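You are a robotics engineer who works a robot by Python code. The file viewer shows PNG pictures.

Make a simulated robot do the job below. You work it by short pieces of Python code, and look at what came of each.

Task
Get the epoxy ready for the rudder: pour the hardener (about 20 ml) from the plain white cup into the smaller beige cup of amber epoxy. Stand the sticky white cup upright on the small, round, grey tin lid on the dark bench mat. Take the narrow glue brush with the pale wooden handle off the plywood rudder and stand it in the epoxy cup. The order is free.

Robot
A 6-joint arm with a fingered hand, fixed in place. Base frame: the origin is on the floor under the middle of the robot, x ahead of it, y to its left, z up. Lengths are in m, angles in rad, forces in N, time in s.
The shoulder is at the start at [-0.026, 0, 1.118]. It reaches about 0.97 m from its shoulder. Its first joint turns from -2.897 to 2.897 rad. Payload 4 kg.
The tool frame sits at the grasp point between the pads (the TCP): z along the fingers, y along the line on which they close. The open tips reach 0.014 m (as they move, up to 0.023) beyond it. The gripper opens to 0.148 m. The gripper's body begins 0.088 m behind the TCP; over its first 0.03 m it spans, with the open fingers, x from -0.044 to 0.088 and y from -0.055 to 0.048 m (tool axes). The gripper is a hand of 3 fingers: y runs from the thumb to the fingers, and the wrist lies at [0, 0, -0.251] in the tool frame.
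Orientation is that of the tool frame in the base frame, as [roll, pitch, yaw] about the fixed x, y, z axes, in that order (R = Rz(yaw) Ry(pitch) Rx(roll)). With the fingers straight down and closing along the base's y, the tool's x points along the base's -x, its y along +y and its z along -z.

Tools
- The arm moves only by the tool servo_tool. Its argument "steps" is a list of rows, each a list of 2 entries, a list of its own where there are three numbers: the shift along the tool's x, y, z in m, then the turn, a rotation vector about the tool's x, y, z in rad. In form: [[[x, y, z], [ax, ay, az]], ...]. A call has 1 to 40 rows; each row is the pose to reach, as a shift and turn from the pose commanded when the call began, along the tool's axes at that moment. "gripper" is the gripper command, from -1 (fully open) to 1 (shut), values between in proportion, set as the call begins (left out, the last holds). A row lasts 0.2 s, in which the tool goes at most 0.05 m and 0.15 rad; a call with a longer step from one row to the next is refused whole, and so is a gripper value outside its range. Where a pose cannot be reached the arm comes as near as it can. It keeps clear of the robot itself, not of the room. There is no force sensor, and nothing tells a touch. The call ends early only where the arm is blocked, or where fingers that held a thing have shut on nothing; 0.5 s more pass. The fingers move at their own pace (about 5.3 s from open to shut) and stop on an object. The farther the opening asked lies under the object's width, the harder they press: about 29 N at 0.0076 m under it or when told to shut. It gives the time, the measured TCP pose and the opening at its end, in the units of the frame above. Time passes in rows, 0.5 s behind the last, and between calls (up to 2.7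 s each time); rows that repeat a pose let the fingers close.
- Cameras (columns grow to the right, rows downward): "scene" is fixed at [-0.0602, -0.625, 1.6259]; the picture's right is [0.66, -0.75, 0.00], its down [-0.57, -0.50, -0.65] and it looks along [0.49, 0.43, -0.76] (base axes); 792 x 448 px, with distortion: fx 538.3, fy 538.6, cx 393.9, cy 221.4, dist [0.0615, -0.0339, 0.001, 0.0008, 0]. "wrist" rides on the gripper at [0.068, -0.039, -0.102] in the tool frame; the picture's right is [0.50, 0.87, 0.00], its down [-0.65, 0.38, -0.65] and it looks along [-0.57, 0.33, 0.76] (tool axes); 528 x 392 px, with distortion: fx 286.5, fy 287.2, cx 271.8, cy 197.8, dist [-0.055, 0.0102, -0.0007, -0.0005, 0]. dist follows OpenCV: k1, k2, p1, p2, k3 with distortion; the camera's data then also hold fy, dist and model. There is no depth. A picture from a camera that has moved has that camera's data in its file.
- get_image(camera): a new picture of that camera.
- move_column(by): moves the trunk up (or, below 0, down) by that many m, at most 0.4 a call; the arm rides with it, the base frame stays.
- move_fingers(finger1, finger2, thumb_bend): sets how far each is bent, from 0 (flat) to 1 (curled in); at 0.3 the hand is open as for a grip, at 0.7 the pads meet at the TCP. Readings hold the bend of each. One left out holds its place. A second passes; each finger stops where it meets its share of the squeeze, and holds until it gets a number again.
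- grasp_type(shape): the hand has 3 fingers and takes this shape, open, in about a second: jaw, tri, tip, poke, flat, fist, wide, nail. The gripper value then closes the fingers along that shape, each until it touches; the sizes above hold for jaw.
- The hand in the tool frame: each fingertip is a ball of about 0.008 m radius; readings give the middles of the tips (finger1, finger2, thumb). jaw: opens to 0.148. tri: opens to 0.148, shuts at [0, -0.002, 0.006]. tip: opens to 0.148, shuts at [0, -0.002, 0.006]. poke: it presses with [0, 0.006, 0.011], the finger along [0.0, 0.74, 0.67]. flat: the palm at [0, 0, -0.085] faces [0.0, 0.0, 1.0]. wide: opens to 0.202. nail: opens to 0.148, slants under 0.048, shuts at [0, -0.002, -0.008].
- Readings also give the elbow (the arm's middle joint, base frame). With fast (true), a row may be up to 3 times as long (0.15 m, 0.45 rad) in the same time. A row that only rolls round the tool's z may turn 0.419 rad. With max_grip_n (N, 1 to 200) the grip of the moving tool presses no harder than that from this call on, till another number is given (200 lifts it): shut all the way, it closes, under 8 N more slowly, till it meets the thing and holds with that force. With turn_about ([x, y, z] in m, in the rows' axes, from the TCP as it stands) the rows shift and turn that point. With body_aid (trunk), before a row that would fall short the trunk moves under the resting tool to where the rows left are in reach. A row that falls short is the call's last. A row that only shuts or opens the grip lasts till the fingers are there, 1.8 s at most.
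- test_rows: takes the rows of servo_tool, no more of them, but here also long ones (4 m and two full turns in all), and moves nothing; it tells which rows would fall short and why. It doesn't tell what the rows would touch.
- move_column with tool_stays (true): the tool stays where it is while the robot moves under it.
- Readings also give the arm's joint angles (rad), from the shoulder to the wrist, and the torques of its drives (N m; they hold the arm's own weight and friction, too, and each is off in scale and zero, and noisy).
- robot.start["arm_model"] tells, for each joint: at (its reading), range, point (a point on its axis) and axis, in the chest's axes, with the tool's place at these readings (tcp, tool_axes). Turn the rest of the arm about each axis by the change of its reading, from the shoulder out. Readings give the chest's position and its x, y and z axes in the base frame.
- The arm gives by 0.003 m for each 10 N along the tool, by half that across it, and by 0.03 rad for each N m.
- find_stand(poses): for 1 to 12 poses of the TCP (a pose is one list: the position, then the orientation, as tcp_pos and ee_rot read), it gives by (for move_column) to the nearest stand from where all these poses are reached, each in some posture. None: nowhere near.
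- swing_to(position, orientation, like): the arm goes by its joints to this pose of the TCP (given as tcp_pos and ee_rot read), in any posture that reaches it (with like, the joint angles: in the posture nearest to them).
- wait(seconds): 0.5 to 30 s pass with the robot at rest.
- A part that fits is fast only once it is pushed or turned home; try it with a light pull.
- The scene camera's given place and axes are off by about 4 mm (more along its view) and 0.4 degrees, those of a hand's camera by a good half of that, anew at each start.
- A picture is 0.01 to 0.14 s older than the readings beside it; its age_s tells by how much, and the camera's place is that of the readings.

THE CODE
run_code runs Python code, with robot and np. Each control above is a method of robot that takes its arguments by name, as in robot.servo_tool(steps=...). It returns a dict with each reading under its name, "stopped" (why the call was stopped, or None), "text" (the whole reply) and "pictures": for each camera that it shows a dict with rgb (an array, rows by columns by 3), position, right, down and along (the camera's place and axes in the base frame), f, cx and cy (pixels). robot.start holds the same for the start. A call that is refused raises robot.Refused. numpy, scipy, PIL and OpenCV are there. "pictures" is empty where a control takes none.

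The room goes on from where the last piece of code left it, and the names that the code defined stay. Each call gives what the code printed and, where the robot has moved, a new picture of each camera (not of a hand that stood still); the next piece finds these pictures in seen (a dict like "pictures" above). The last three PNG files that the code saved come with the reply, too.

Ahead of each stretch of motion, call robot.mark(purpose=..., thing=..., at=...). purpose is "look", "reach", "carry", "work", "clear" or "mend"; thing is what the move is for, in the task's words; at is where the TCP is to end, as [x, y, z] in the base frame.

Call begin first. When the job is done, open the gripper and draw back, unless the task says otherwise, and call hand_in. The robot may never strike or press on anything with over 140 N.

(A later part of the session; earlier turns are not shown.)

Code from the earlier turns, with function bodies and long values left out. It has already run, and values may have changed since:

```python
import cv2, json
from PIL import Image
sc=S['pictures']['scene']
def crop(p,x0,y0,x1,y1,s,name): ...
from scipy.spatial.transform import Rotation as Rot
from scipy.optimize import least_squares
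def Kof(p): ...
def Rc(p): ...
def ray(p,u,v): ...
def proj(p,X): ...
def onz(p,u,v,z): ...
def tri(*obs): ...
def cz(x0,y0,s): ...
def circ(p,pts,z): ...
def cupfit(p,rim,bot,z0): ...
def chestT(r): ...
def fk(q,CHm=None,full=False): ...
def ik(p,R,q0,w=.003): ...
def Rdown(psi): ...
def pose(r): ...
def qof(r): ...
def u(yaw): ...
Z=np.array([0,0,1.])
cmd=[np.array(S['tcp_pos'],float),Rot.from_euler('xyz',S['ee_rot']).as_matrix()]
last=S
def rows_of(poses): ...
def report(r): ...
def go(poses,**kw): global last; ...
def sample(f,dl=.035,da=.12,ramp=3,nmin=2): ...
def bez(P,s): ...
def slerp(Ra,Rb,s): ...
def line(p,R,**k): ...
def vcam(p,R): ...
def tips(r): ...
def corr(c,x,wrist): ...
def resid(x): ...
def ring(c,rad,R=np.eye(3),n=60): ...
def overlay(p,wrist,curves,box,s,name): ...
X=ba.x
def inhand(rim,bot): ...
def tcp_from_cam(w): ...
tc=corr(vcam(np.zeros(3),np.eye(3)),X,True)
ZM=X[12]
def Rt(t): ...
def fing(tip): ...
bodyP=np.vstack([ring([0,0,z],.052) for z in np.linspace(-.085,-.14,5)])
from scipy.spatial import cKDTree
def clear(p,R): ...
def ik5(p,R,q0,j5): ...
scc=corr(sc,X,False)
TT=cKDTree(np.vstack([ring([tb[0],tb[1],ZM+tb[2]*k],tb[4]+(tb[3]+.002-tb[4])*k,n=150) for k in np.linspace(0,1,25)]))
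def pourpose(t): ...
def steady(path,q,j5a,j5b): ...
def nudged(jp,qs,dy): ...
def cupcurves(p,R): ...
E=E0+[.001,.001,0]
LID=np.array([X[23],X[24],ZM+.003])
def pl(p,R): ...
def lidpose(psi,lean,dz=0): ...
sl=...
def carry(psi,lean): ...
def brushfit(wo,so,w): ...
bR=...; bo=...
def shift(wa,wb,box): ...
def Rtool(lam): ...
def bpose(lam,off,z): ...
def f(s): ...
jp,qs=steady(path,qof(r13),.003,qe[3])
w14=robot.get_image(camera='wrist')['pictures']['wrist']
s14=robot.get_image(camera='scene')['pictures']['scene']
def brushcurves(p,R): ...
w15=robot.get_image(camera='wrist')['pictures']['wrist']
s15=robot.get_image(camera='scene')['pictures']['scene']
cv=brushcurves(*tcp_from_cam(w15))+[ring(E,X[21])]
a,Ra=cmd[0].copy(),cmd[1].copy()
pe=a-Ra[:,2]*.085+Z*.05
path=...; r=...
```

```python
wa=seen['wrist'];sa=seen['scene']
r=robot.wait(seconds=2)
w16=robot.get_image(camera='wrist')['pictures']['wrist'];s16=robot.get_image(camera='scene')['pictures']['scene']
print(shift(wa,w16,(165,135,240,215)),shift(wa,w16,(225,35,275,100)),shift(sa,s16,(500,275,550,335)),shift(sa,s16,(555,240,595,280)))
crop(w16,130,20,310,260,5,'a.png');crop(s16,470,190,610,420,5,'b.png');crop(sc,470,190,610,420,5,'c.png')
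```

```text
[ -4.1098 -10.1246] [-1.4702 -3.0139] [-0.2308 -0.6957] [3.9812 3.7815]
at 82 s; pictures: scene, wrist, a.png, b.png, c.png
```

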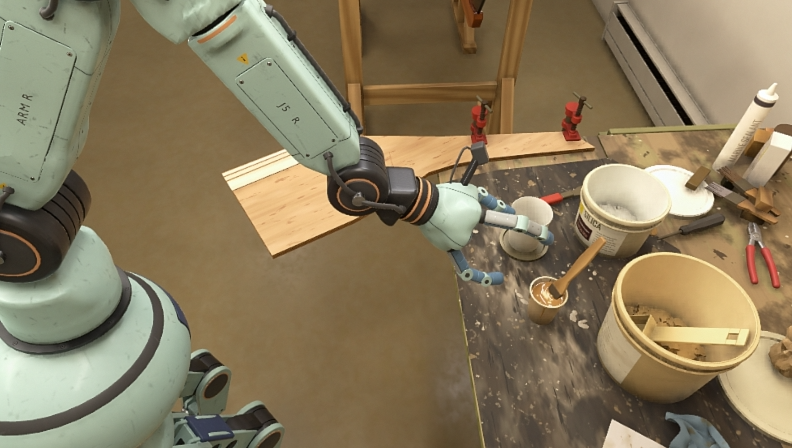

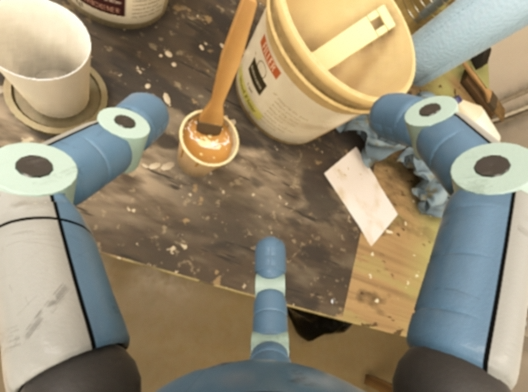

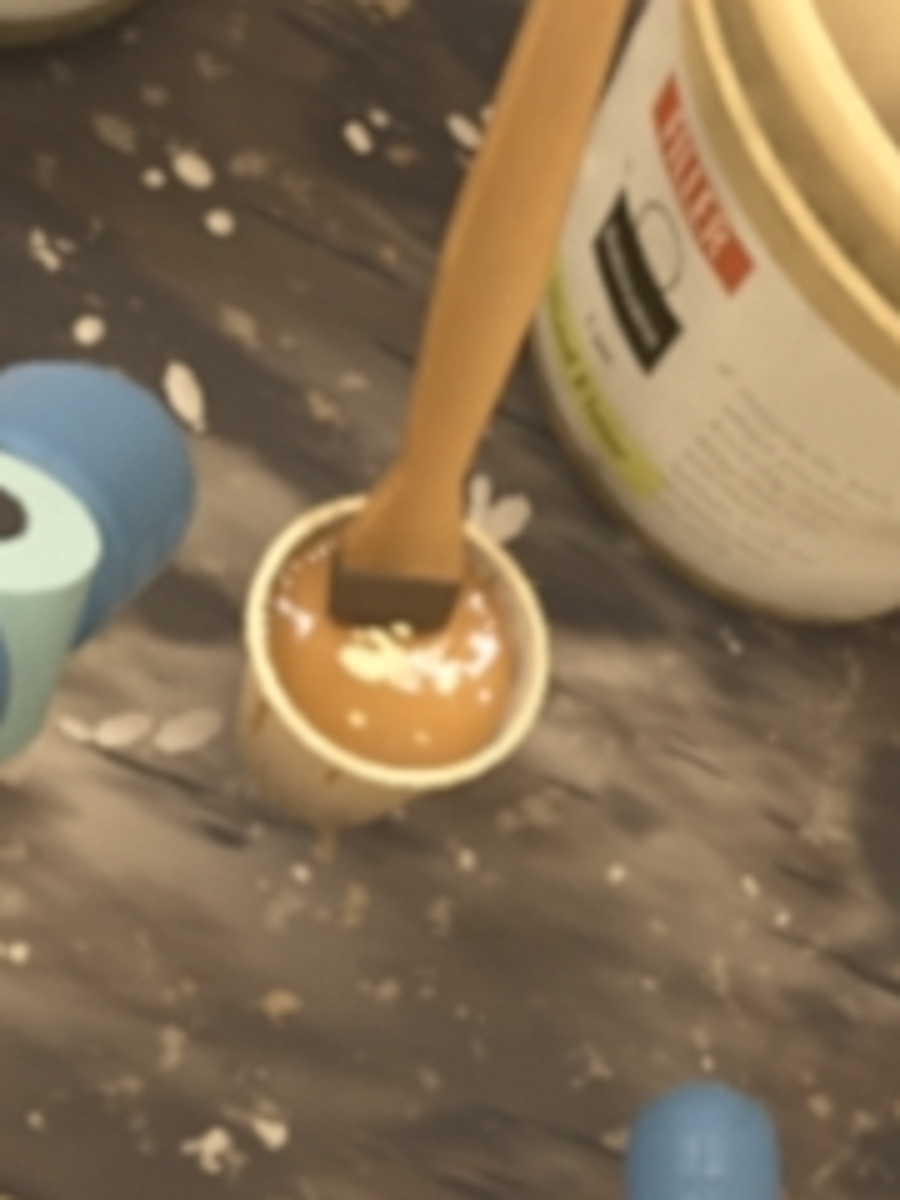

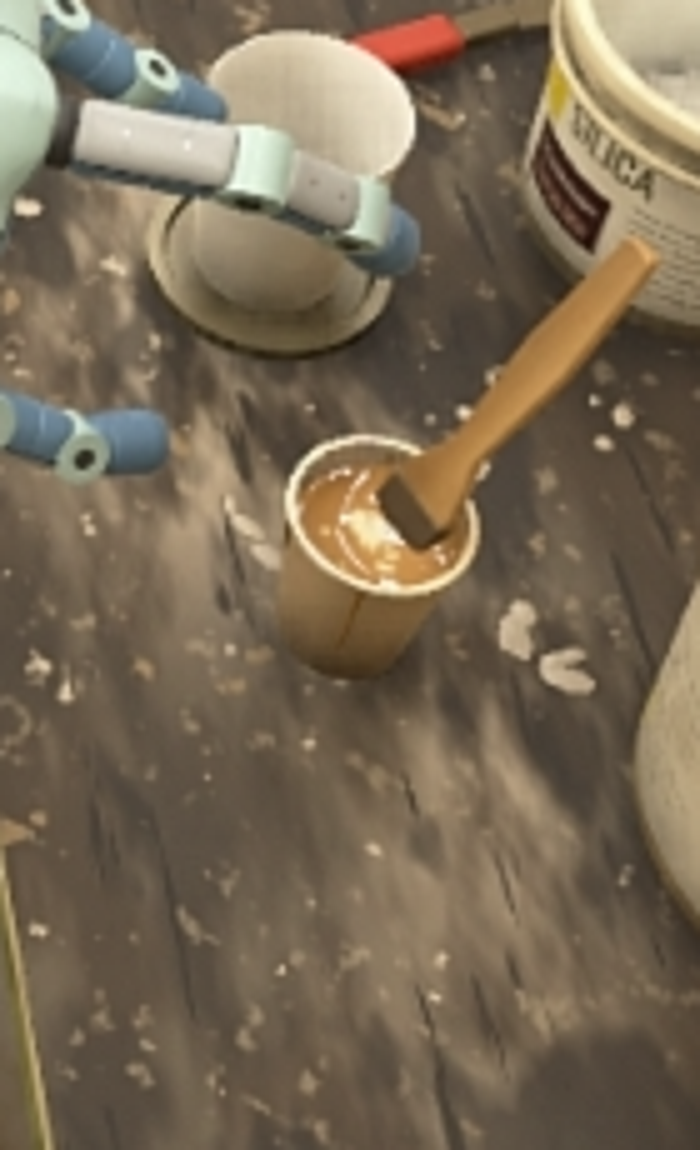

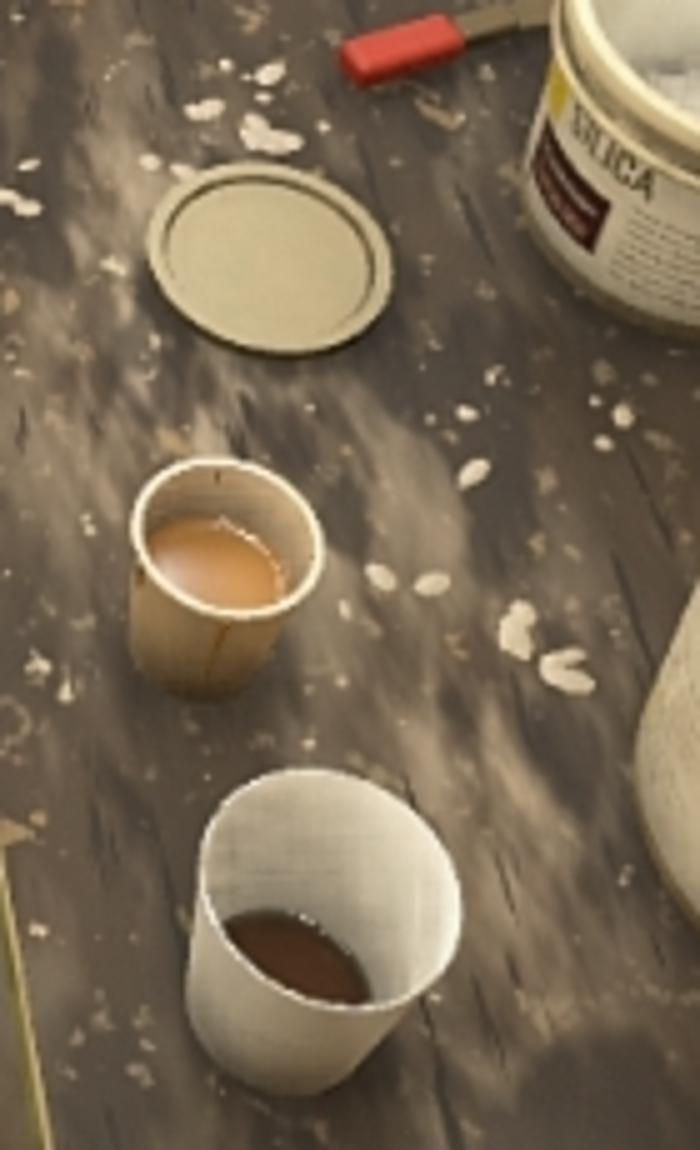

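```python
import time
def gray(p): return cv2.cvtColor(np.asarray(p['rgb']).astype(np.uint8),cv2.COLOR_RGB2GRAY).astype(np.float32)
from scipy.ndimage import map_coordinates
def findrim(pic,wrist,c0,span=.04):
    c=corr(pic,X,wrist);g=gray(pic);zr=ZM+X[20]
    def score(cs):
        o=[]
        for rad in (.0297,.0335,.026):
            P=(cs[:,None,:]+ring([0,0,0],rad,n=40)[None]).reshape(-1,3);q=proj(c,P)
            o.append(map_coordinates(g,[q[:,1],q[:,0]],order=1,mode='nearest').reshape(len(cs),-1))
        return (np.clip(o[0]-o[1],-60,90)+np.clip(o[0]-o[2],-60,60)).mean(1)
    best=np.array([c0[0],c0[1],zr])
    for sp,st in ((span,.002),(.002,.00025)):
        gx=np.arange(-sp,sp+1e-9,st);cs=best+np.array([[a,b,0] for a in gx for b in gx]);s=score(cs);best=cs[s.argmax()]
    return best[:2],round(float(s.max()))
print(findrim(wa,True,[.45,-.465]),findrim(sa,False,[.45,-.465]),findrim(w16,True,[.475,-.485]),findrim(s16,False,[.475,-.485]),findrim(seen['wrist'],True,[.475,-.485]))
seq=[];t0=time.time()
for i in range(6):
    g=robot.get_image(camera='wrist');seq.append((time.time()-t0,g.get('time_s'),g['pictures']['wrist']))
for t,ts,w in seq:print(round(t,2),ts,findrim(w,True,[.485,-.49],.03))
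Image.fromarray(np.hstack([np.asarray(w['rgb']).astype(np.uint8)[0:200,160:290] for _,_,w in seq])).resize((1560,400),Image.BICUBIC).save('a.png')
```

```text
(array([ 0.4493, -0.4652]), 124) (array([ 0.4493, -0.466 ]), 116) (array([ 0.4713, -0.4825]), 127) (array([ 0.4768, -0.4857]), 125) (array([ 0.4813, -0.487 ]), 128)
14.07 None (array([ 0.504, -0.497]), 130)
17.74 None (array([ 0.5072, -0.4985]), 128)
21.18 None (array([ 0.5125, -0.5005]), 124)
24.52 None (array([ 0.515 , -0.5018]), 129)
27.75 None (array([ 0.517 , -0.5022]), 125)
30.85 None (array([ 0.4688, -0.49  ]), 25)
at 88 s; pictures: a.png
```

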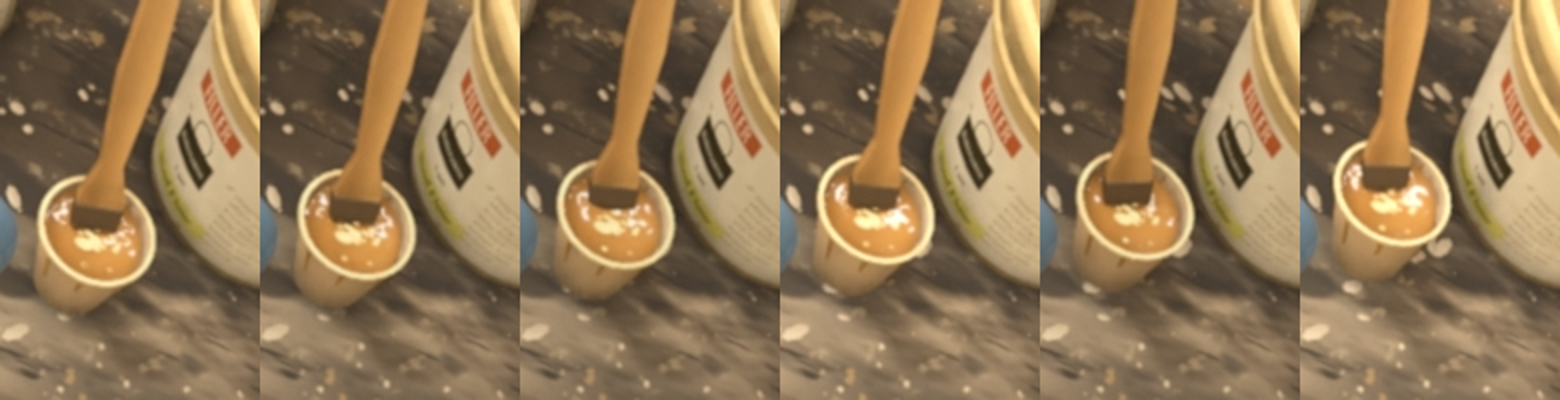

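```python
for t,ts,w in seq:print(findrim(w,True,[.51,-.5],.03))
crop(wa,160,30,280,220,6,'a.png');crop(sa,495,235,600,340,10,'b.png');crop(seq[-1][2],170,0,270,150,8,'c.png')
```

```text
(array([ 0.504, -0.497]), 130)
(array([ 0.5072, -0.4985]), 128)
(array([ 0.5125, -0.5005]), 124)
(array([ 0.515 , -0.5018]), 129)
(array([ 0.5172, -0.5022]), 126)
(array([ 0.5242, -0.504 ]), 122)
at 88 s; pictures: a.png, b.png, c.png
```

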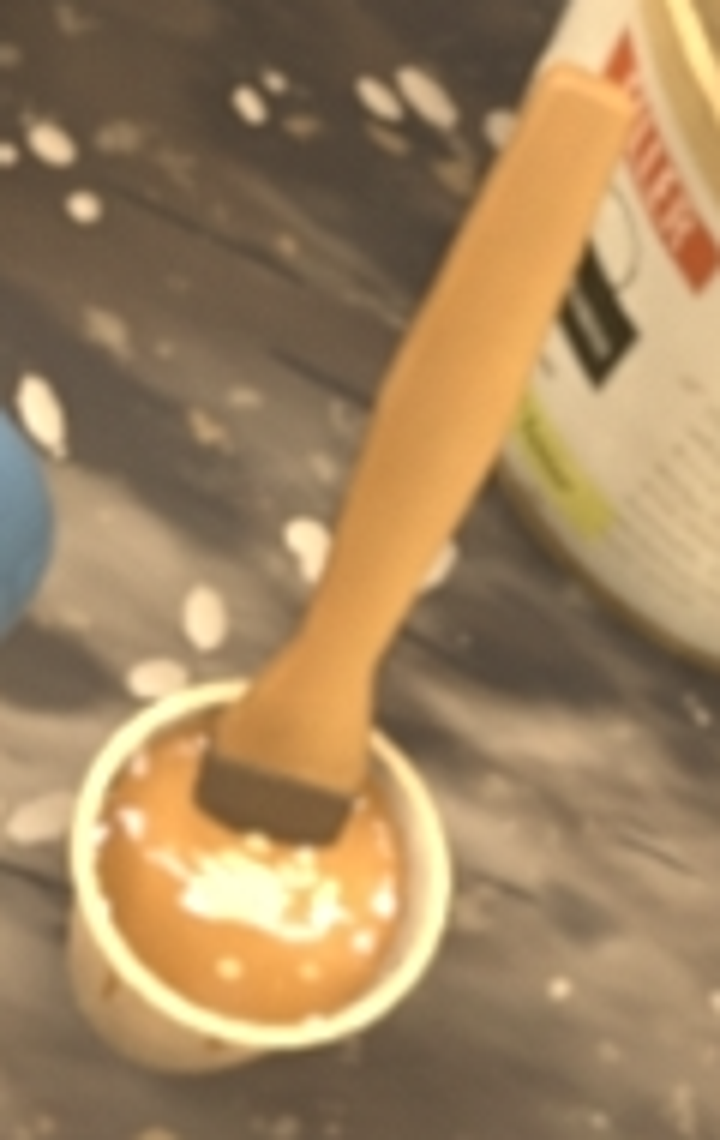

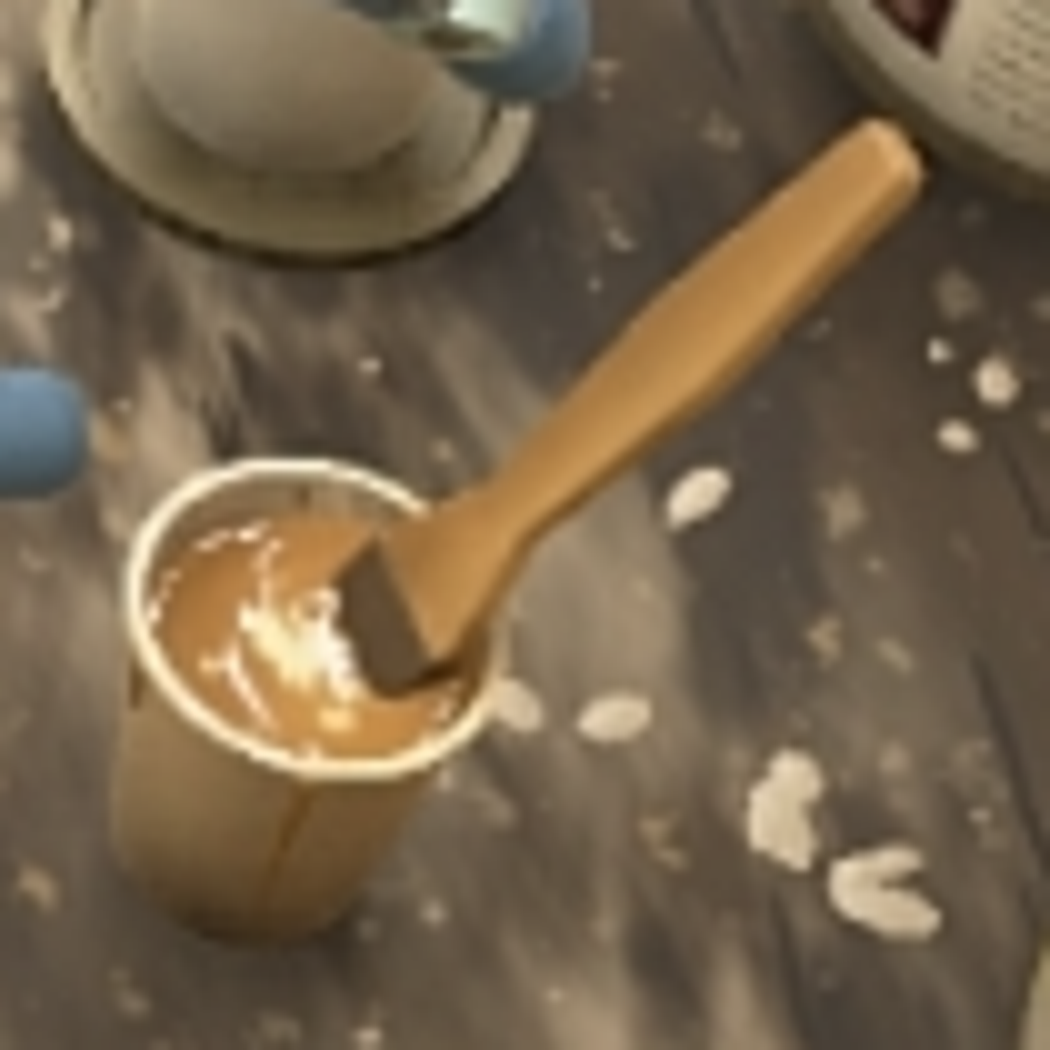

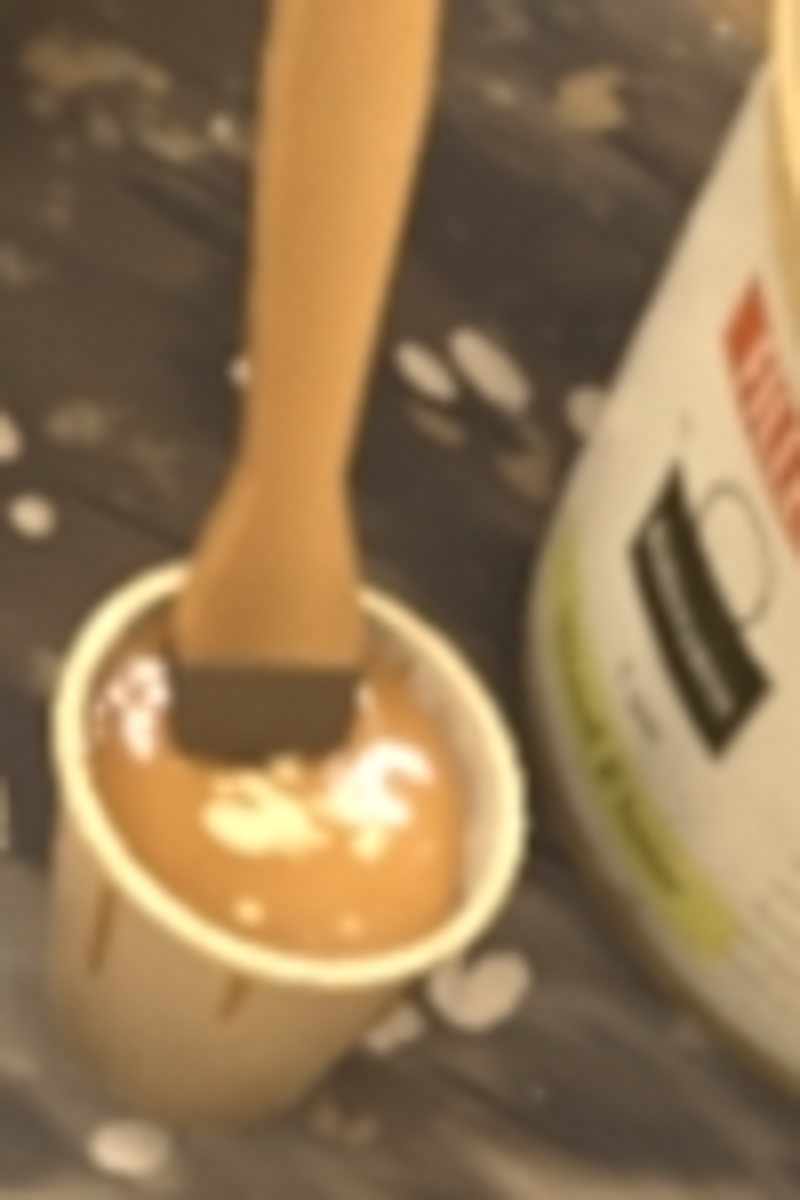

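```python
Wa2=cz(160,30,6);Sa2=cz(495,235,10);Wl=cz(170,0,8);wac=corr(wa,X,True);wlc=corr(seq[-1][2],X,True)
tipP=tri((wac,*Wa2(592,80)),(scc,*Sa2(900,142)));fl=tri((wac,*Wa2(210,753)),(scc,*Sa2(378,538)));fr=tri((wac,*Wa2(352,800)),(scc,*Sa2(430,660)))
print(tipP,fl,fr)
fm=(fl[0]+fr[0])/2;d=tipP[0]-fm;print(np.linalg.norm(d));d/=np.linalg.norm(d);n=np.cross(d,(fr[0]-fl[0])/np.linalg.norm(fr[0]-fl[0]));fm=fm+n*.0035;d=tipP[0]-fm;d/=np.linalg.norm(d)
print('lean',np.degrees(np.arccos(d[2])),'az',np.degrees(np.arctan2(d[1],d[0])),'end',fm-d*.071,'ferrule',fm)
def basec(c,pts):
    P=np.array([onz(c,*q,ZM) for q in pts])[:,:2];m=P.mean(0);v=m-c['position'][:2]
    return least_squares(lambda q:np.linalg.norm(P-q,axis=1)-X[22],m+.02*v/np.linalg.norm(v)).x
print('base a',basec(wac,[Wa2(*q) for q in [(72,950),(90,1015),(135,1060),(190,1075),(240,1065)]]),basec(scc,[Sa2(*q) for q in [(113,810),(140,880),(200,928),(260,942),(330,925)]]))
print('base last',basec(wlc,[Wl(*q) for q in [(48,950),(70,1040),(140,1105),(220,1125),(290,1105)]]))
for w,Cc,a,b in ((wac,Wa2,(210,753),(352,800)),(corr(w16,X,True),cz(130,20,5),(340,568),(458,585)),(wlc,Wl,(175,667),(358,670))):
    v=onz(w,*Cc(*b),.868)-onz(w,*Cc(*a),.868);print('az',np.degrees(np.arctan2(v[1],v[0]))+90)
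```

```text
(array([ 0.506 , -0.5075,  0.9784]), [0.0, 0.0]) (array([ 0.4694, -0.4649,  0.8706]), [0.0001, 0.0001]) (array([ 0.454 , -0.4837,  0.8715]), [0.0003, 0.0003])
0.12077211186314388
lean 25.628281028091852 az -36.58037774078644 end [ 0.4394 -0.458   0.8054] ferrule [ 0.4641 -0.4763  0.8695]
base a [ 0.4467 -0.4646] [ 0.4494 -0.4653]
base last [ 0.523  -0.5047]
az -39.03594734530864
az -25.960328675508407
az -13.227893294619875
at 88 s; pictures: none, as the robot has not moved
```

```python
def bframe(az,lam): return Rot.from_rotvec(np.cross(Z,u(az+180))*np.radians(90-lam)).as_matrix()@Rdown(az)
def bend_of(c,az): return np.r_[c,.8054]-u(az)*.0125
def findaz(pic,c,az0):
    cam=corr(pic,X,True);im=np.asarray(pic['rgb']).astype(float);lk=np.clip(((im[...,0]-im[...,2])/(im[...,0]+20)-.3)/.15,0,1)*(im[...,0]>1.15*im[...,1])
    ss=np.linspace(.1,.185,18);hw=np.interp(ss,[.097,.143,.192],[.006,.009,.006]);res=[]
    azs=np.arange(az0-35,az0+35.1,1.)
    for az in azs:
        Rb=bframe(az,25.7);e=bend_of(c,az);sc_=0
        for k,wg in ((-.7,1),(0,1),(.7,1),(-1.7,-1),(1.7,-1)):
            q=proj(cam,e+ss[:,None]*Rb[:,0]+(k*hw)[:,None]*Rb[:,1]);ok=(q[:,1]>=0)
            sc_+=wg*(map_coordinates(lk,[q[ok,1],q[ok,0]],order=1).mean() if ok.sum()>3 else 0)
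        res.append(sc_)
    res=np.array(res);m=res>res.max()-.15
    return azs[m].mean(),round(res.max(),2)
t0=time.time();c,s_=findrim(seq[-1][2],True,[.52,-.5],.022);print(c,findaz(seq[-1][2],c,-15),time.time()-t0)
print(findaz(wa,np.array([.4493,-.4652]),-30),findaz(w16,np.array([.4713,-.4825]),-30),findaz(seq[0][2],np.array([.504,-.497]),-20))
for q,xx in (((116,117),.009),((31,166),.0105),((145,130),.009),((44,165),.0105)):
    o,d=ray(tc,*q);print(o+d*(xx-o[0])/d[0])
def gpose(c,az,back=0,daz=-8):
    Rb=bframe(az,25.7);R=bframe(az+daz,24);return bend_of(c,az)+Rb[:,0]*.147-R@np.array([0,-.0115,-.003+back]),R
def cone(c,r0,r1,h,z0=ZM): return cKDTree(np.vstack([ring([c[0],c[1],z0+h*k],r0+(r1-r0)*k,n=120) for k in np.linspace(0,1,25)]))
OB=dict(tub=TT,sil=cone(sl,sl[4],sl[3]+.002,sl[2]),wh=cone(LID,.027,.0375,.085,ZM+.004))
def handpts(w):
    rr=w/2+.008;return np.vstack([fing([rr*np.cos(a),rr*np.sin(a),.006]) for a in np.radians([30,150,270])])
def clr(p,R,w,c):
    ob=dict(OB,cup=cone(c,.021,.031,.07));return {k:(round(T.query(handpts(w)@R.T+p)[0].min()-.011,3).item(),round(T.query(bodyP@R.T+p)[0].min(),3).item()) for k,T in ob.items()}
for c,az in (([.565,-.513],-3),([.58,-.514],0),([.6,-.514],5)):
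    print(clr(*gpose(c,az,.035),.075,c),clr(*gpose(c,az),.055,c),ik(*gpose(c,az),np.array([.8,.8,1.4,-.8,-.5,2.3])))
pp,Rp=gpose([.565,-.513],-3,.035);a,Ra=cmd[0].copy(),cmd[1].copy()
path=sample(lambda s:(bez([a,pp-Rp[:,2]*.05+Z*.02,pp],s),slerp(Ra,Rp,s)),dl=.019,da=.08,ramp=3);q=qof(last)
for i,(p,R) in enumerate(path):
    q,e=ik(p,R,q);print(p,q.round(2),clr(p,R,max(.075,.148-.0056*i),[.548+.0013*i,-.511]))
```

```text
[ 0.5242 -0.504 ] (np.float64(-15.0), np.float64(2.95)) 0.08099150657653809
(np.float64(-37.0), np.float64(2.77)) (np.float64(-27.0), np.float64(2.94)) (np.float64(-29.5), np.float64(2.88))
[ 0.009  -0.0635 -0.0164]
[ 0.0105 -0.0693 -0.0504]
[ 0.009  -0.0539 -0.0164]
[ 0.0105 -0.0675 -0.0487]
{'tub': (0.01, 0.02), 'sil': (0.045, 0.145), 'wh': (0.07, 0.106), 'cup': (0.029, 0.08)} {'tub': (0.011, 0.003), 'sil': (0.015, 0.11), 'wh': (0.064, 0.084), 'cup': (0.023, 0.053)} (array([ 0.8497,  1.0497,  1.1561, -1.2105, -0.6879,  2.4999]), np.float64(2.1593883095335263e-05))
{'tub': (0.006, 0.013), 'sil': (0.036, 0.133), 'wh': (0.069, 0.101), 'cup': (0.029, 0.08)} {'tub': (0.014, 0.003), 'sil': (0.011, 0.098), 'wh': (0.064, 0.081), 'cup': (0.023, 0.053)} (array([ 0.8443,  1.0963,  1.0503, -1.315 , -0.7054,  2.5965]), np.float64(3.090841806916842e-05))
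{'tub': (0.006, 0.006), 'sil': (0.028, 0.118), 'wh': (0.069, 0.097), 'cup': (0.029, 0.08)} {'tub': (0.017, 0.002), 'sil': (0.002, 0.083), 'wh': (0.065, 0.079), 'cup': (0.023, 0.053)} (array([ 0.8387,  1.1773,  0.8704, -1.4746, -0.7546,  2.7464]), np.float64(4.9826789089917655e-05))
[ 0.4141 -0.4395  1.0268] [ 0.79  0.36  2.15 -0.06 -0.48  1.69] {'tub': (0.154, 0.243), 'sil': (0.205, 0.312), 'wh': (0.142, 0.234), 'cup': (0.177, 0.265)}
[ 0.4241 -0.4453  1.0239] [ 0.79  0.39  2.11 -0.12 -0.48  1.73] {'tub': (0.145, 0.231), 'sil': (0.197, 0.303), 'wh': (0.136, 0.225), 'cup': (0.168, 0.255)}
[ 0.4392 -0.4538  1.0193] [ 0.8   0.43  2.06 -0.21 -0.49  1.79] {'tub': (0.129, 0.213), 'sil': (0.183, 0.288), 'wh': (0.128, 0.212), 'cup': (0.15, 0.24)}
[ 0.4542 -0.4622  1.0146] [ 0.81  0.47  2.   -0.29 -0.49  1.85] {'tub': (0.111, 0.194), 'sil': (0.169, 0.273), 'wh': (0.12, 0.2), 'cup': (0.133, 0.225)}
[ 0.4693 -0.4704  1.0095] [ 0.81  0.52  1.95 -0.38 -0.5   1.91] {'tub': (0.093, 0.176), 'sil': (0.155, 0.259), 'wh': (0.113, 0.188), 'cup': (0.117, 0.21)}
[ 0.4844 -0.4785  1.0041] [ 0.82  0.56  1.89 -0.48 -0.51  1.97] {'tub': (0.076, 0.157), 'sil': (0.142, 0.244), 'wh': (0.106, 0.176), 'cup': (0.101, 0.194)}
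[ 0.4995 -0.4863  0.9984] [ 0.83  0.61  1.82 -0.57 -0.53  2.03] {'tub': (0.06, 0.138), 'sil': (0.128, 0.23), 'wh': (0.099, 0.164), 'cup': (0.086, 0.178)}
[ 0.5145 -0.4938  0.9922] [ 0.84  0.66  1.75 -0.67 -0.55  2.1 ] {'tub': (0.046, 0.118), 'sil': (0.114, 0.215), 'wh': (0.093, 0.153), 'cup': (0.072, 0.162)}
[ 0.5295 -0.5009  0.9855] [ 0.85  0.71  1.68 -0.77 -0.57  2.17] {'tub': (0.034, 0.099), 'sil': (0.1, 0.2), 'wh': (0.088, 0.142), 'cup': (0.06, 0.145)}
[ 0.5444 -0.5075  0.9781] [ 0.86  0.77  1.6  -0.87 -0.6   2.23] {'tub': (0.024, 0.079), 'sil': (0.086, 0.185), 'wh': (0.083, 0.132), 'cup': (0.05, 0.129)}
[ 0.5591 -0.5135  0.9699] [ 0.86  0.83  1.51 -0.98 -0.64  2.3 ] {'tub': (0.018, 0.058), 'sil': (0.072, 0.171), 'wh': (0.078, 0.122), 'cup': (0.042, 0.112)}
[ 0.5733 -0.5183  0.9605] [ 0.87  0.9   1.41 -1.08 -0.68  2.37] {'tub': (0.015, 0.038), 'sil': (0.058, 0.157), 'wh': (0.073, 0.113), 'cup': (0.035, 0.095)}
[ 0.5816 -0.5206  0.9541] [ 0.88  0.94  1.34 -1.14 -0.72  2.41] {'tub': (0.011, 0.026), 'sil': (0.049, 0.149), 'wh': (0.07, 0.108), 'cup': (0.03, 0.085)}
[ 0.5853 -0.5214  0.9509] [ 0.88  0.96  1.31 -1.17 -0.74  2.42] {'tub': (0.01, 0.02), 'sil': (0.045, 0.145), 'wh': (0.07, 0.106), 'cup': (0.029, 0.08)}
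at 88 s; pictures: none, as the robot has not moved
```

```python
def gpose(c,az,back=0):
    Rb=bframe(az,25.7);R=bframe(np.clip(az-13,-40,-17),32);return bend_of(c,az)+Rb[:,0]*.147-R@np.array([0,-.0115,-.003+back]),R
for c,az in (([.555,-.513],-20),([.565,-.513],-3),([.58,-.514],0),([.58,-.505],20),([.6,-.514],5)):
    print(clr(*gpose(c,az,.035),.075,c),'\n  ',clr(*gpose(c,az),.055,c),ik(*gpose(c,az),np.array([.8,.8,1.4,-.8,-.5,2.3])))
pp,Rp=gpose([.565,-.511],-5,.04);a,Ra=cmd[0].copy(),cmd[1].copy()
path=sample(lambda s:(bez([a,pp-Rp[:,2]*.05+Z*.02,pp],s),slerp(Ra,Rp,s)),dl=.019,da=.08,ramp=3);q=qof(last)
for i,(p,R) in enumerate(path):
    q,e=ik(p,R,q);print(p,q.round(2),clr(p,R,max(.075,.148-.0056*i),[.548+.0013*i,-.511]))
print(proj(vcam(pp,Rp),[[.565,-.511,.872],[.6,-.511,.872],bend_of([.565,-.511],-5)+bframe(-5,25.7)[:,0]*.19]))
```

```text
{'tub': (0.018, 0.057), 'sil': (0.044, 0.136), 'wh': (0.078, 0.099), 'cup': (0.036, 0.095)} 
   {'tub': (0.012, 0.028), 'sil': (0.02, 0.103), 'wh': (0.074, 0.082), 'cup': (0.026, 0.067)} (array([ 0.7582,  0.9281,  1.2989, -0.7809, -0.2871,  2.3187]), np.float64(5.052359547883011e-06))
{'tub': (0.019, 0.039), 'sil': (0.043, 0.143), 'wh': (0.072, 0.107), 'cup': (0.036, 0.095)} 
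   {'tub': (0.017, 0.016), 'sil': (0.013, 0.108), 'wh': (0.067, 0.085), 'cup': (0.026, 0.067)} (array([ 0.8123,  0.9888,  1.1764, -1.3648, -0.4957,  2.7128]), np.float64(4.130445668972898e-05))
{'tub': (0.021, 0.037), 'sil': (0.034, 0.131), 'wh': (0.072, 0.099), 'cup': (0.036, 0.096)} 
   {'tub': (0.021, 0.017), 'sil': (0.01, 0.096), 'wh': (0.068, 0.08), 'cup': (0.026, 0.067)} (array([ 0.7939,  1.0126,  1.12  , -1.4101, -0.4746,  2.7753]), np.float64(4.950838314216408e-05))
{'tub': (0.047, 0.058), 'sil': (0.04, 0.139), 'wh': (0.058, 0.091), 'cup': (0.04, 0.101)} 
   {'tub': (0.046, 0.04), 'sil': (0.01, 0.105), 'wh': (0.055, 0.067), 'cup': (0.024, 0.07)} (array([ 0.7678,  0.9539,  1.2437, -1.2617, -0.4687,  2.6252]), np.float64(3.340706721665803e-05))
{'tub': (0.027, 0.039), 'sil': (0.028, 0.115), 'wh': (0.073, 0.09), 'cup': (0.037, 0.097)} 
   {'tub': (0.032, 0.024), 'sil': (0.01, 0.08), 'wh': (0.07, 0.072), 'cup': (0.025, 0.068)} (array([ 0.768 ,  1.0426,  1.049 , -1.4729, -0.4473,  2.8604]), np.float64(6.212491709942196e-05))
[ 0.4146 -0.4394  1.0272] [ 0.78  0.36  2.14 -0.06 -0.47  1.69] {'tub': (0.154, 0.243), 'sil': (0.205, 0.312), 'wh': (0.142, 0.233), 'cup': (0.177, 0.265)}
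[ 0.4256 -0.4449  1.025 ] [ 0.79  0.39  2.1  -0.1  -0.46  1.72] {'tub': (0.145, 0.231), 'sil': (0.196, 0.302), 'wh': (0.136, 0.225), 'cup': (0.168, 0.256)}
[ 0.4422 -0.4532  1.0215] [ 0.79  0.42  2.04 -0.18 -0.45  1.77] {'tub': (0.13, 0.213), 'sil': (0.181, 0.286), 'wh': (0.128, 0.212), 'cup': (0.151, 0.241)}
[ 0.4587 -0.4613  1.0176] [ 0.79  0.46  1.98 -0.26 -0.43  1.83] {'tub': (0.111, 0.195), 'sil': (0.167, 0.271), 'wh': (0.12, 0.199), 'cup': (0.134, 0.226)}
[ 0.4752 -0.4693  1.0132] [ 0.79  0.5   1.92 -0.36 -0.42  1.9 ] {'tub': (0.093, 0.177), 'sil': (0.152, 0.255), 'wh': (0.113, 0.187), 'cup': (0.118, 0.211)}
[ 0.4915 -0.4772  1.0083] [ 0.8   0.55  1.85 -0.46 -0.41  1.98] {'tub': (0.077, 0.159), 'sil': (0.137, 0.24), 'wh': (0.107, 0.175), 'cup': (0.102, 0.196)}
[ 0.5078 -0.4849  1.0028] [ 0.8   0.59  1.78 -0.58 -0.41  2.07] {'tub': (0.061, 0.14), 'sil': (0.123, 0.224), 'wh': (0.101, 0.163), 'cup': (0.087, 0.18)}
[ 0.5239 -0.4923  0.9964] [ 0.81  0.64  1.71 -0.71 -0.41  2.18] {'tub': (0.047, 0.122), 'sil': (0.108, 0.209), 'wh': (0.095, 0.152), 'cup': (0.074, 0.165)}
[ 0.5396 -0.4994  0.9891] [ 0.81  0.69  1.63 -0.85 -0.42  2.28] {'tub': (0.036, 0.103), 'sil': (0.093, 0.193), 'wh': (0.089, 0.141), 'cup': (0.063, 0.149)}
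[ 0.555  -0.5061  0.9804] [ 0.82  0.75  1.54 -0.99 -0.44  2.39] {'tub': (0.028, 0.084), 'sil': (0.078, 0.178), 'wh': (0.083, 0.13), 'cup': (0.053, 0.133)}
[ 0.5695 -0.512   0.9701] [ 0.83  0.81  1.45 -1.13 -0.47  2.49] {'tub': (0.022, 0.064), 'sil': (0.063, 0.162), 'wh': (0.076, 0.12), 'cup': (0.044, 0.116)}
[ 0.5785 -0.5153  0.9619] [ 0.83  0.85  1.39 -1.21 -0.5   2.56] {'tub': (0.021, 0.051), 'sil': (0.052, 0.152), 'wh': (0.073, 0.113), 'cup': (0.038, 0.105)}
[ 0.5827 -0.5167  0.9575] [ 0.84  0.87  1.36 -1.26 -0.52  2.59] {'tub': (0.02, 0.044), 'sil': (0.047, 0.147), 'wh': (0.071, 0.109), 'cup': (0.036, 0.099)}
[[212.3258 237.4374]
 [213.7568 188.3856]
 [289.2536  55.7317]]
at 88 s; pictures: none, as the robot has not moved
```

```python
def gpose(c,az,back=0):
    Rb=bframe(az,25.7);R=bframe(np.clip(az-13,-38,-20),31);return bend_of(c,az)+Rb[:,0]*.146-R@np.array([0,-.0115,-.003+back]),R
pp,Rp=gpose([.563,-.511],-7,.04);a,Ra=cmd[0].copy(),cmd[1].copy()
path=sample(lambda s:(bez([a,pp-Rp[:,2]*.05+Z*.02,pp],s),slerp(Ra,Rp,s)),dl=.019,da=.08,ramp=3)
robot.mark(purpose='mend',thing='narrow glue brush in the creeping epoxy cup',at=gpose([.578,-.513],-5)[0].tolist())
r=robot.grasp_type(shape='jaw');report(r)
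r=go(path,gripper=0)
w17=robot.get_image(camera='wrist')['pictures']['wrist']
c,s_=findrim(w17,True,[.562,-.511],.026);az,sa_=findaz(w17,c,-8)
v=(c-np.array([.5242,-.504]))/(r['time_s']+.3-88);cp=c+u(az)[:2]*min(np.linalg.norm(v)*2.0,.014)
print(c,s_,az,sa_,v,cp)
pg,Rg=gpose(cp,az);ok=s_>45 and sa_>1.6 and np.linalg.norm(pg-cmd[0])<.085
if ok:
    a,Ra=cmd[0].copy(),cmd[1].copy();m=pg-Rg[:,2]*.025
    r=go([(bez([a,m,pg],s),slerp(Ra,Rg,s)) for s in (.2,.55,.85,1)]+[(pg,Rg)]*9,gripper=1,max_grip_n=25);r17=r
overlay(w17,True,[ring([*c,ZM+X[20]],X[21]),bend_of(c,az)+np.linspace(.07,.19,13)[:,None]*bframe(az,25.7)[:,0]],(100,0,400,330),3,'a.png')
```

```text
t 90.0 stop None p [ 0.409  -0.4375  1.0289] err [-0.     -0.0009  0.0007] rerr [ 0.0021 -0.0002 -0.0018] w 0.1434 q [0.785, 0.347, 0.0, 2.162, -0.037, -0.48, 1.676] tips [[0.0706, 0.0407, 0.006], [-0.0707, 0.0413, 0.0064], [0.0003, -0.0814, 0.0052]]
t 93.5 stop None p [ 0.5788 -0.5171  0.9548] err [-0.0009  0.0001 -0.0012] rerr [-0.0002  0.0019  0.0017] w 0.0739 q [0.833, 0.867, 0.0, 1.393, -1.145, -0.51, 2.494] tips [[0.0398, 0.0234, 0.0056], [-0.0391, 0.0221, 0.0065], [0.0001, -0.0446, 0.0058]]
[ 0.5618 -0.51  ] 127 10.5 2.84 [ 0.0065 -0.001 ] [ 0.5746 -0.5076]
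t 97.7 stop None p [ 0.6233 -0.5095  0.9343] err [ 0.0002  0.0005 -0.0011] rerr [-0.0002  0.0019  0.0017] w 0.0158 q [0.77, 0.956, 0.0, 1.257, -1.15, -0.445, 2.545] tips [[0.0072, 0.0046, 0.0071], [-0.0056, 0.0029, 0.0074], [0.0001, -0.0282, 0.0061]]
at 98 s; pictures: scene, wrist, a.png
```

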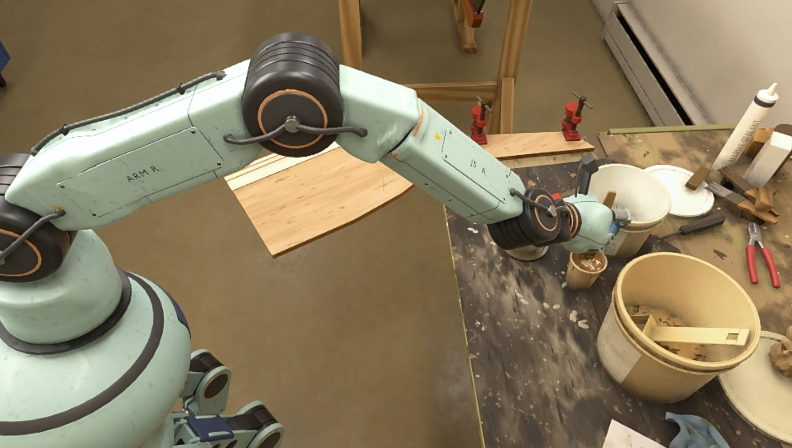

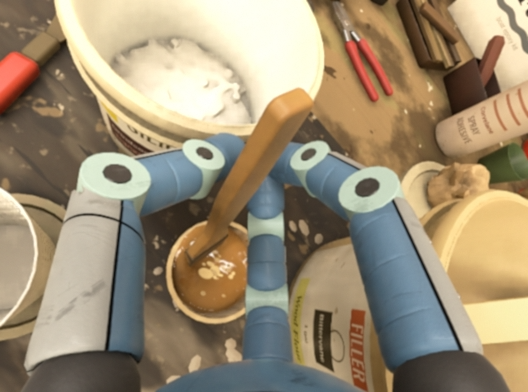

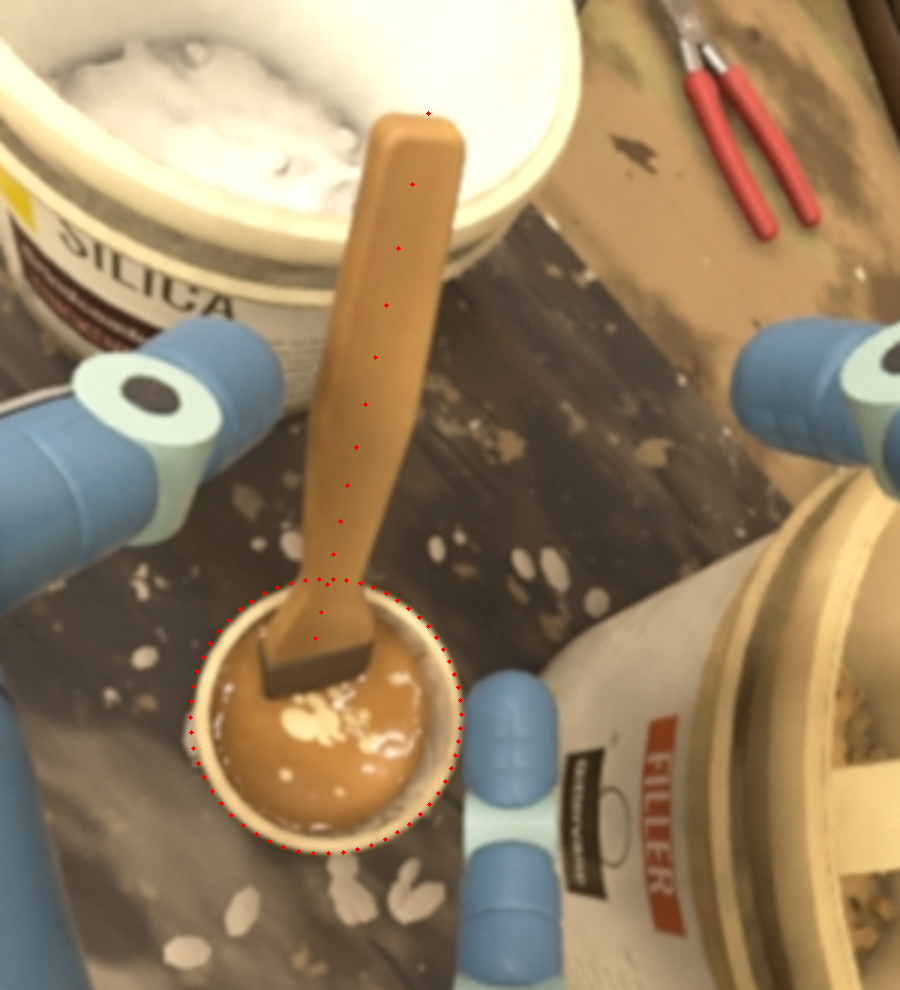

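```python
w18a=seen['wrist']
w18=robot.get_image(camera='wrist')['pictures']['wrist'];s18=robot.get_image(camera='scene')['pictures']['scene']
print(findrim(w18a,True,[.575,-.508],.02),findrim(w18,True,[.575,-.508],.02),findrim(seen['scene'],False,[.575,-.508],.02),findrim(s18,False,[.575,-.508],.02))
crop(w18,150,75,350,335,5,'a.png');crop(s18,550,175,660,305,9,'b.png')
```

```text
(array([ 0.5842, -0.5022]), 91) (array([ 0.5842, -0.5032]), 82) (array([ 0.5842, -0.503 ]), 88) (array([ 0.5842, -0.5025]), 86)
at 100 s; pictures: a.png, b.png
```

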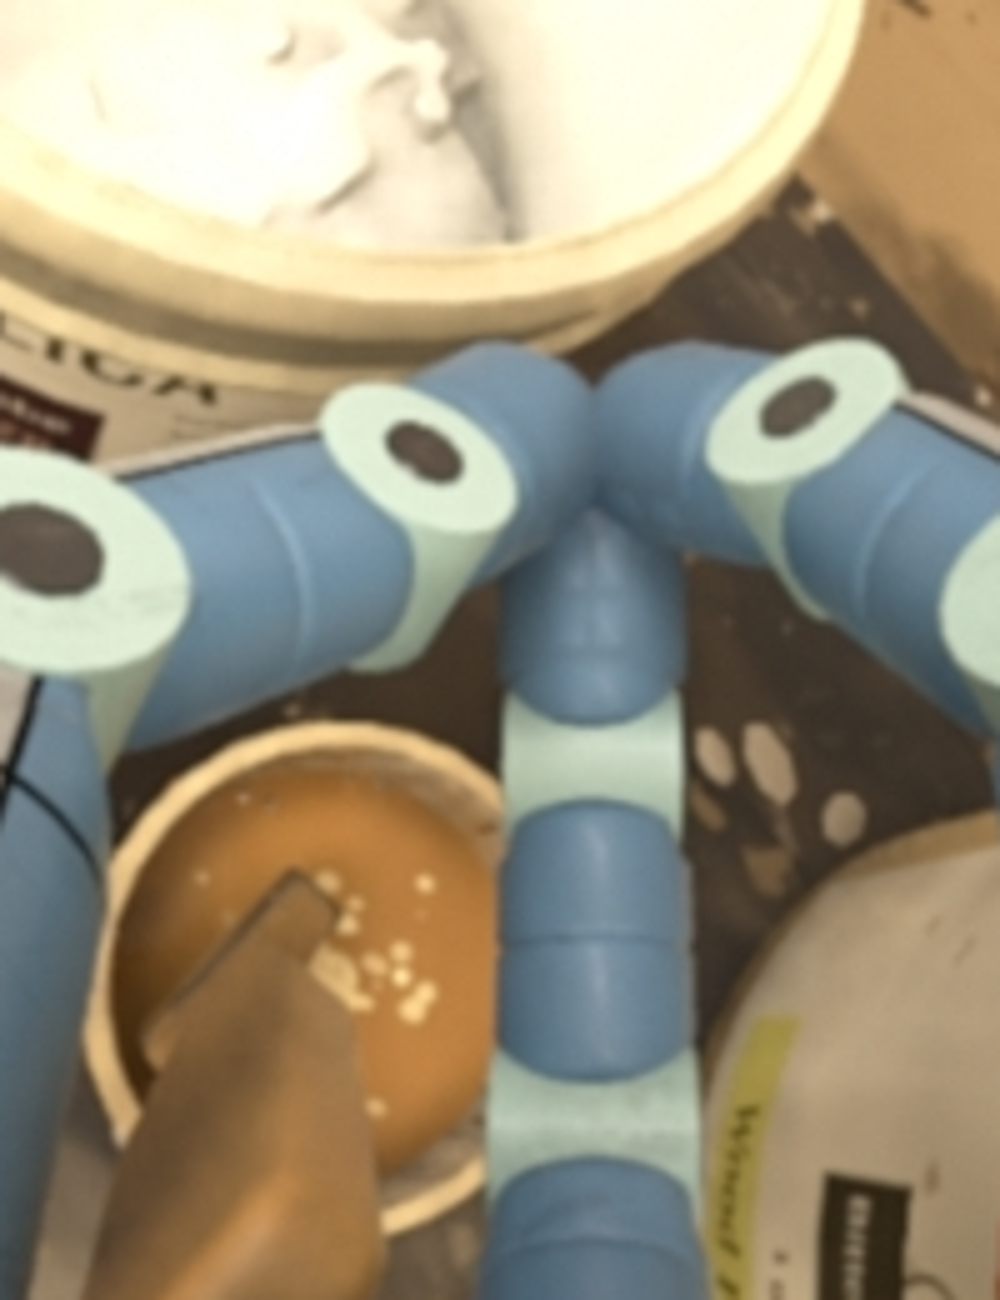

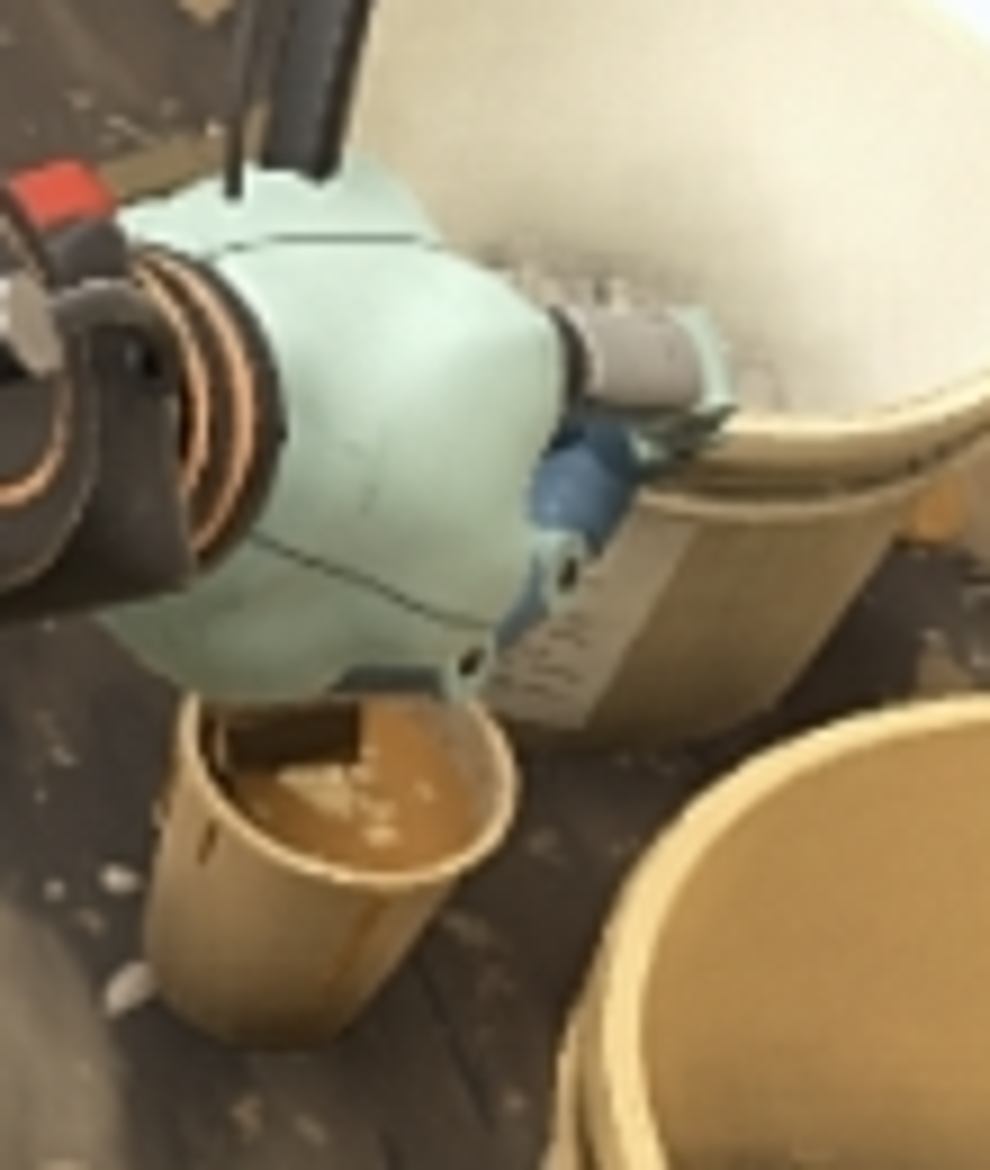

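```python
w19=robot.get_image(camera='wrist')['pictures']['wrist'];s19=robot.get_image(camera='scene')['pictures']['scene']
print(findrim(w19,True,[.584,-.503],.02),findrim(s19,False,[.584,-.503],.02),shift(w18,w19,(170,235,235,335)))
crop(w19,0,0,528,392,2,'a.png');crop(s19,480,140,680,310,6,'b.png');crop(w19,130,200,290,392,6,'c.png')
```

```text
(array([ 0.5842, -0.503 ]), 81) (array([ 0.5842, -0.5025]), 86) [-0.0077  0.012 ]
at 100 s; pictures: a.png, b.png, c.png
```

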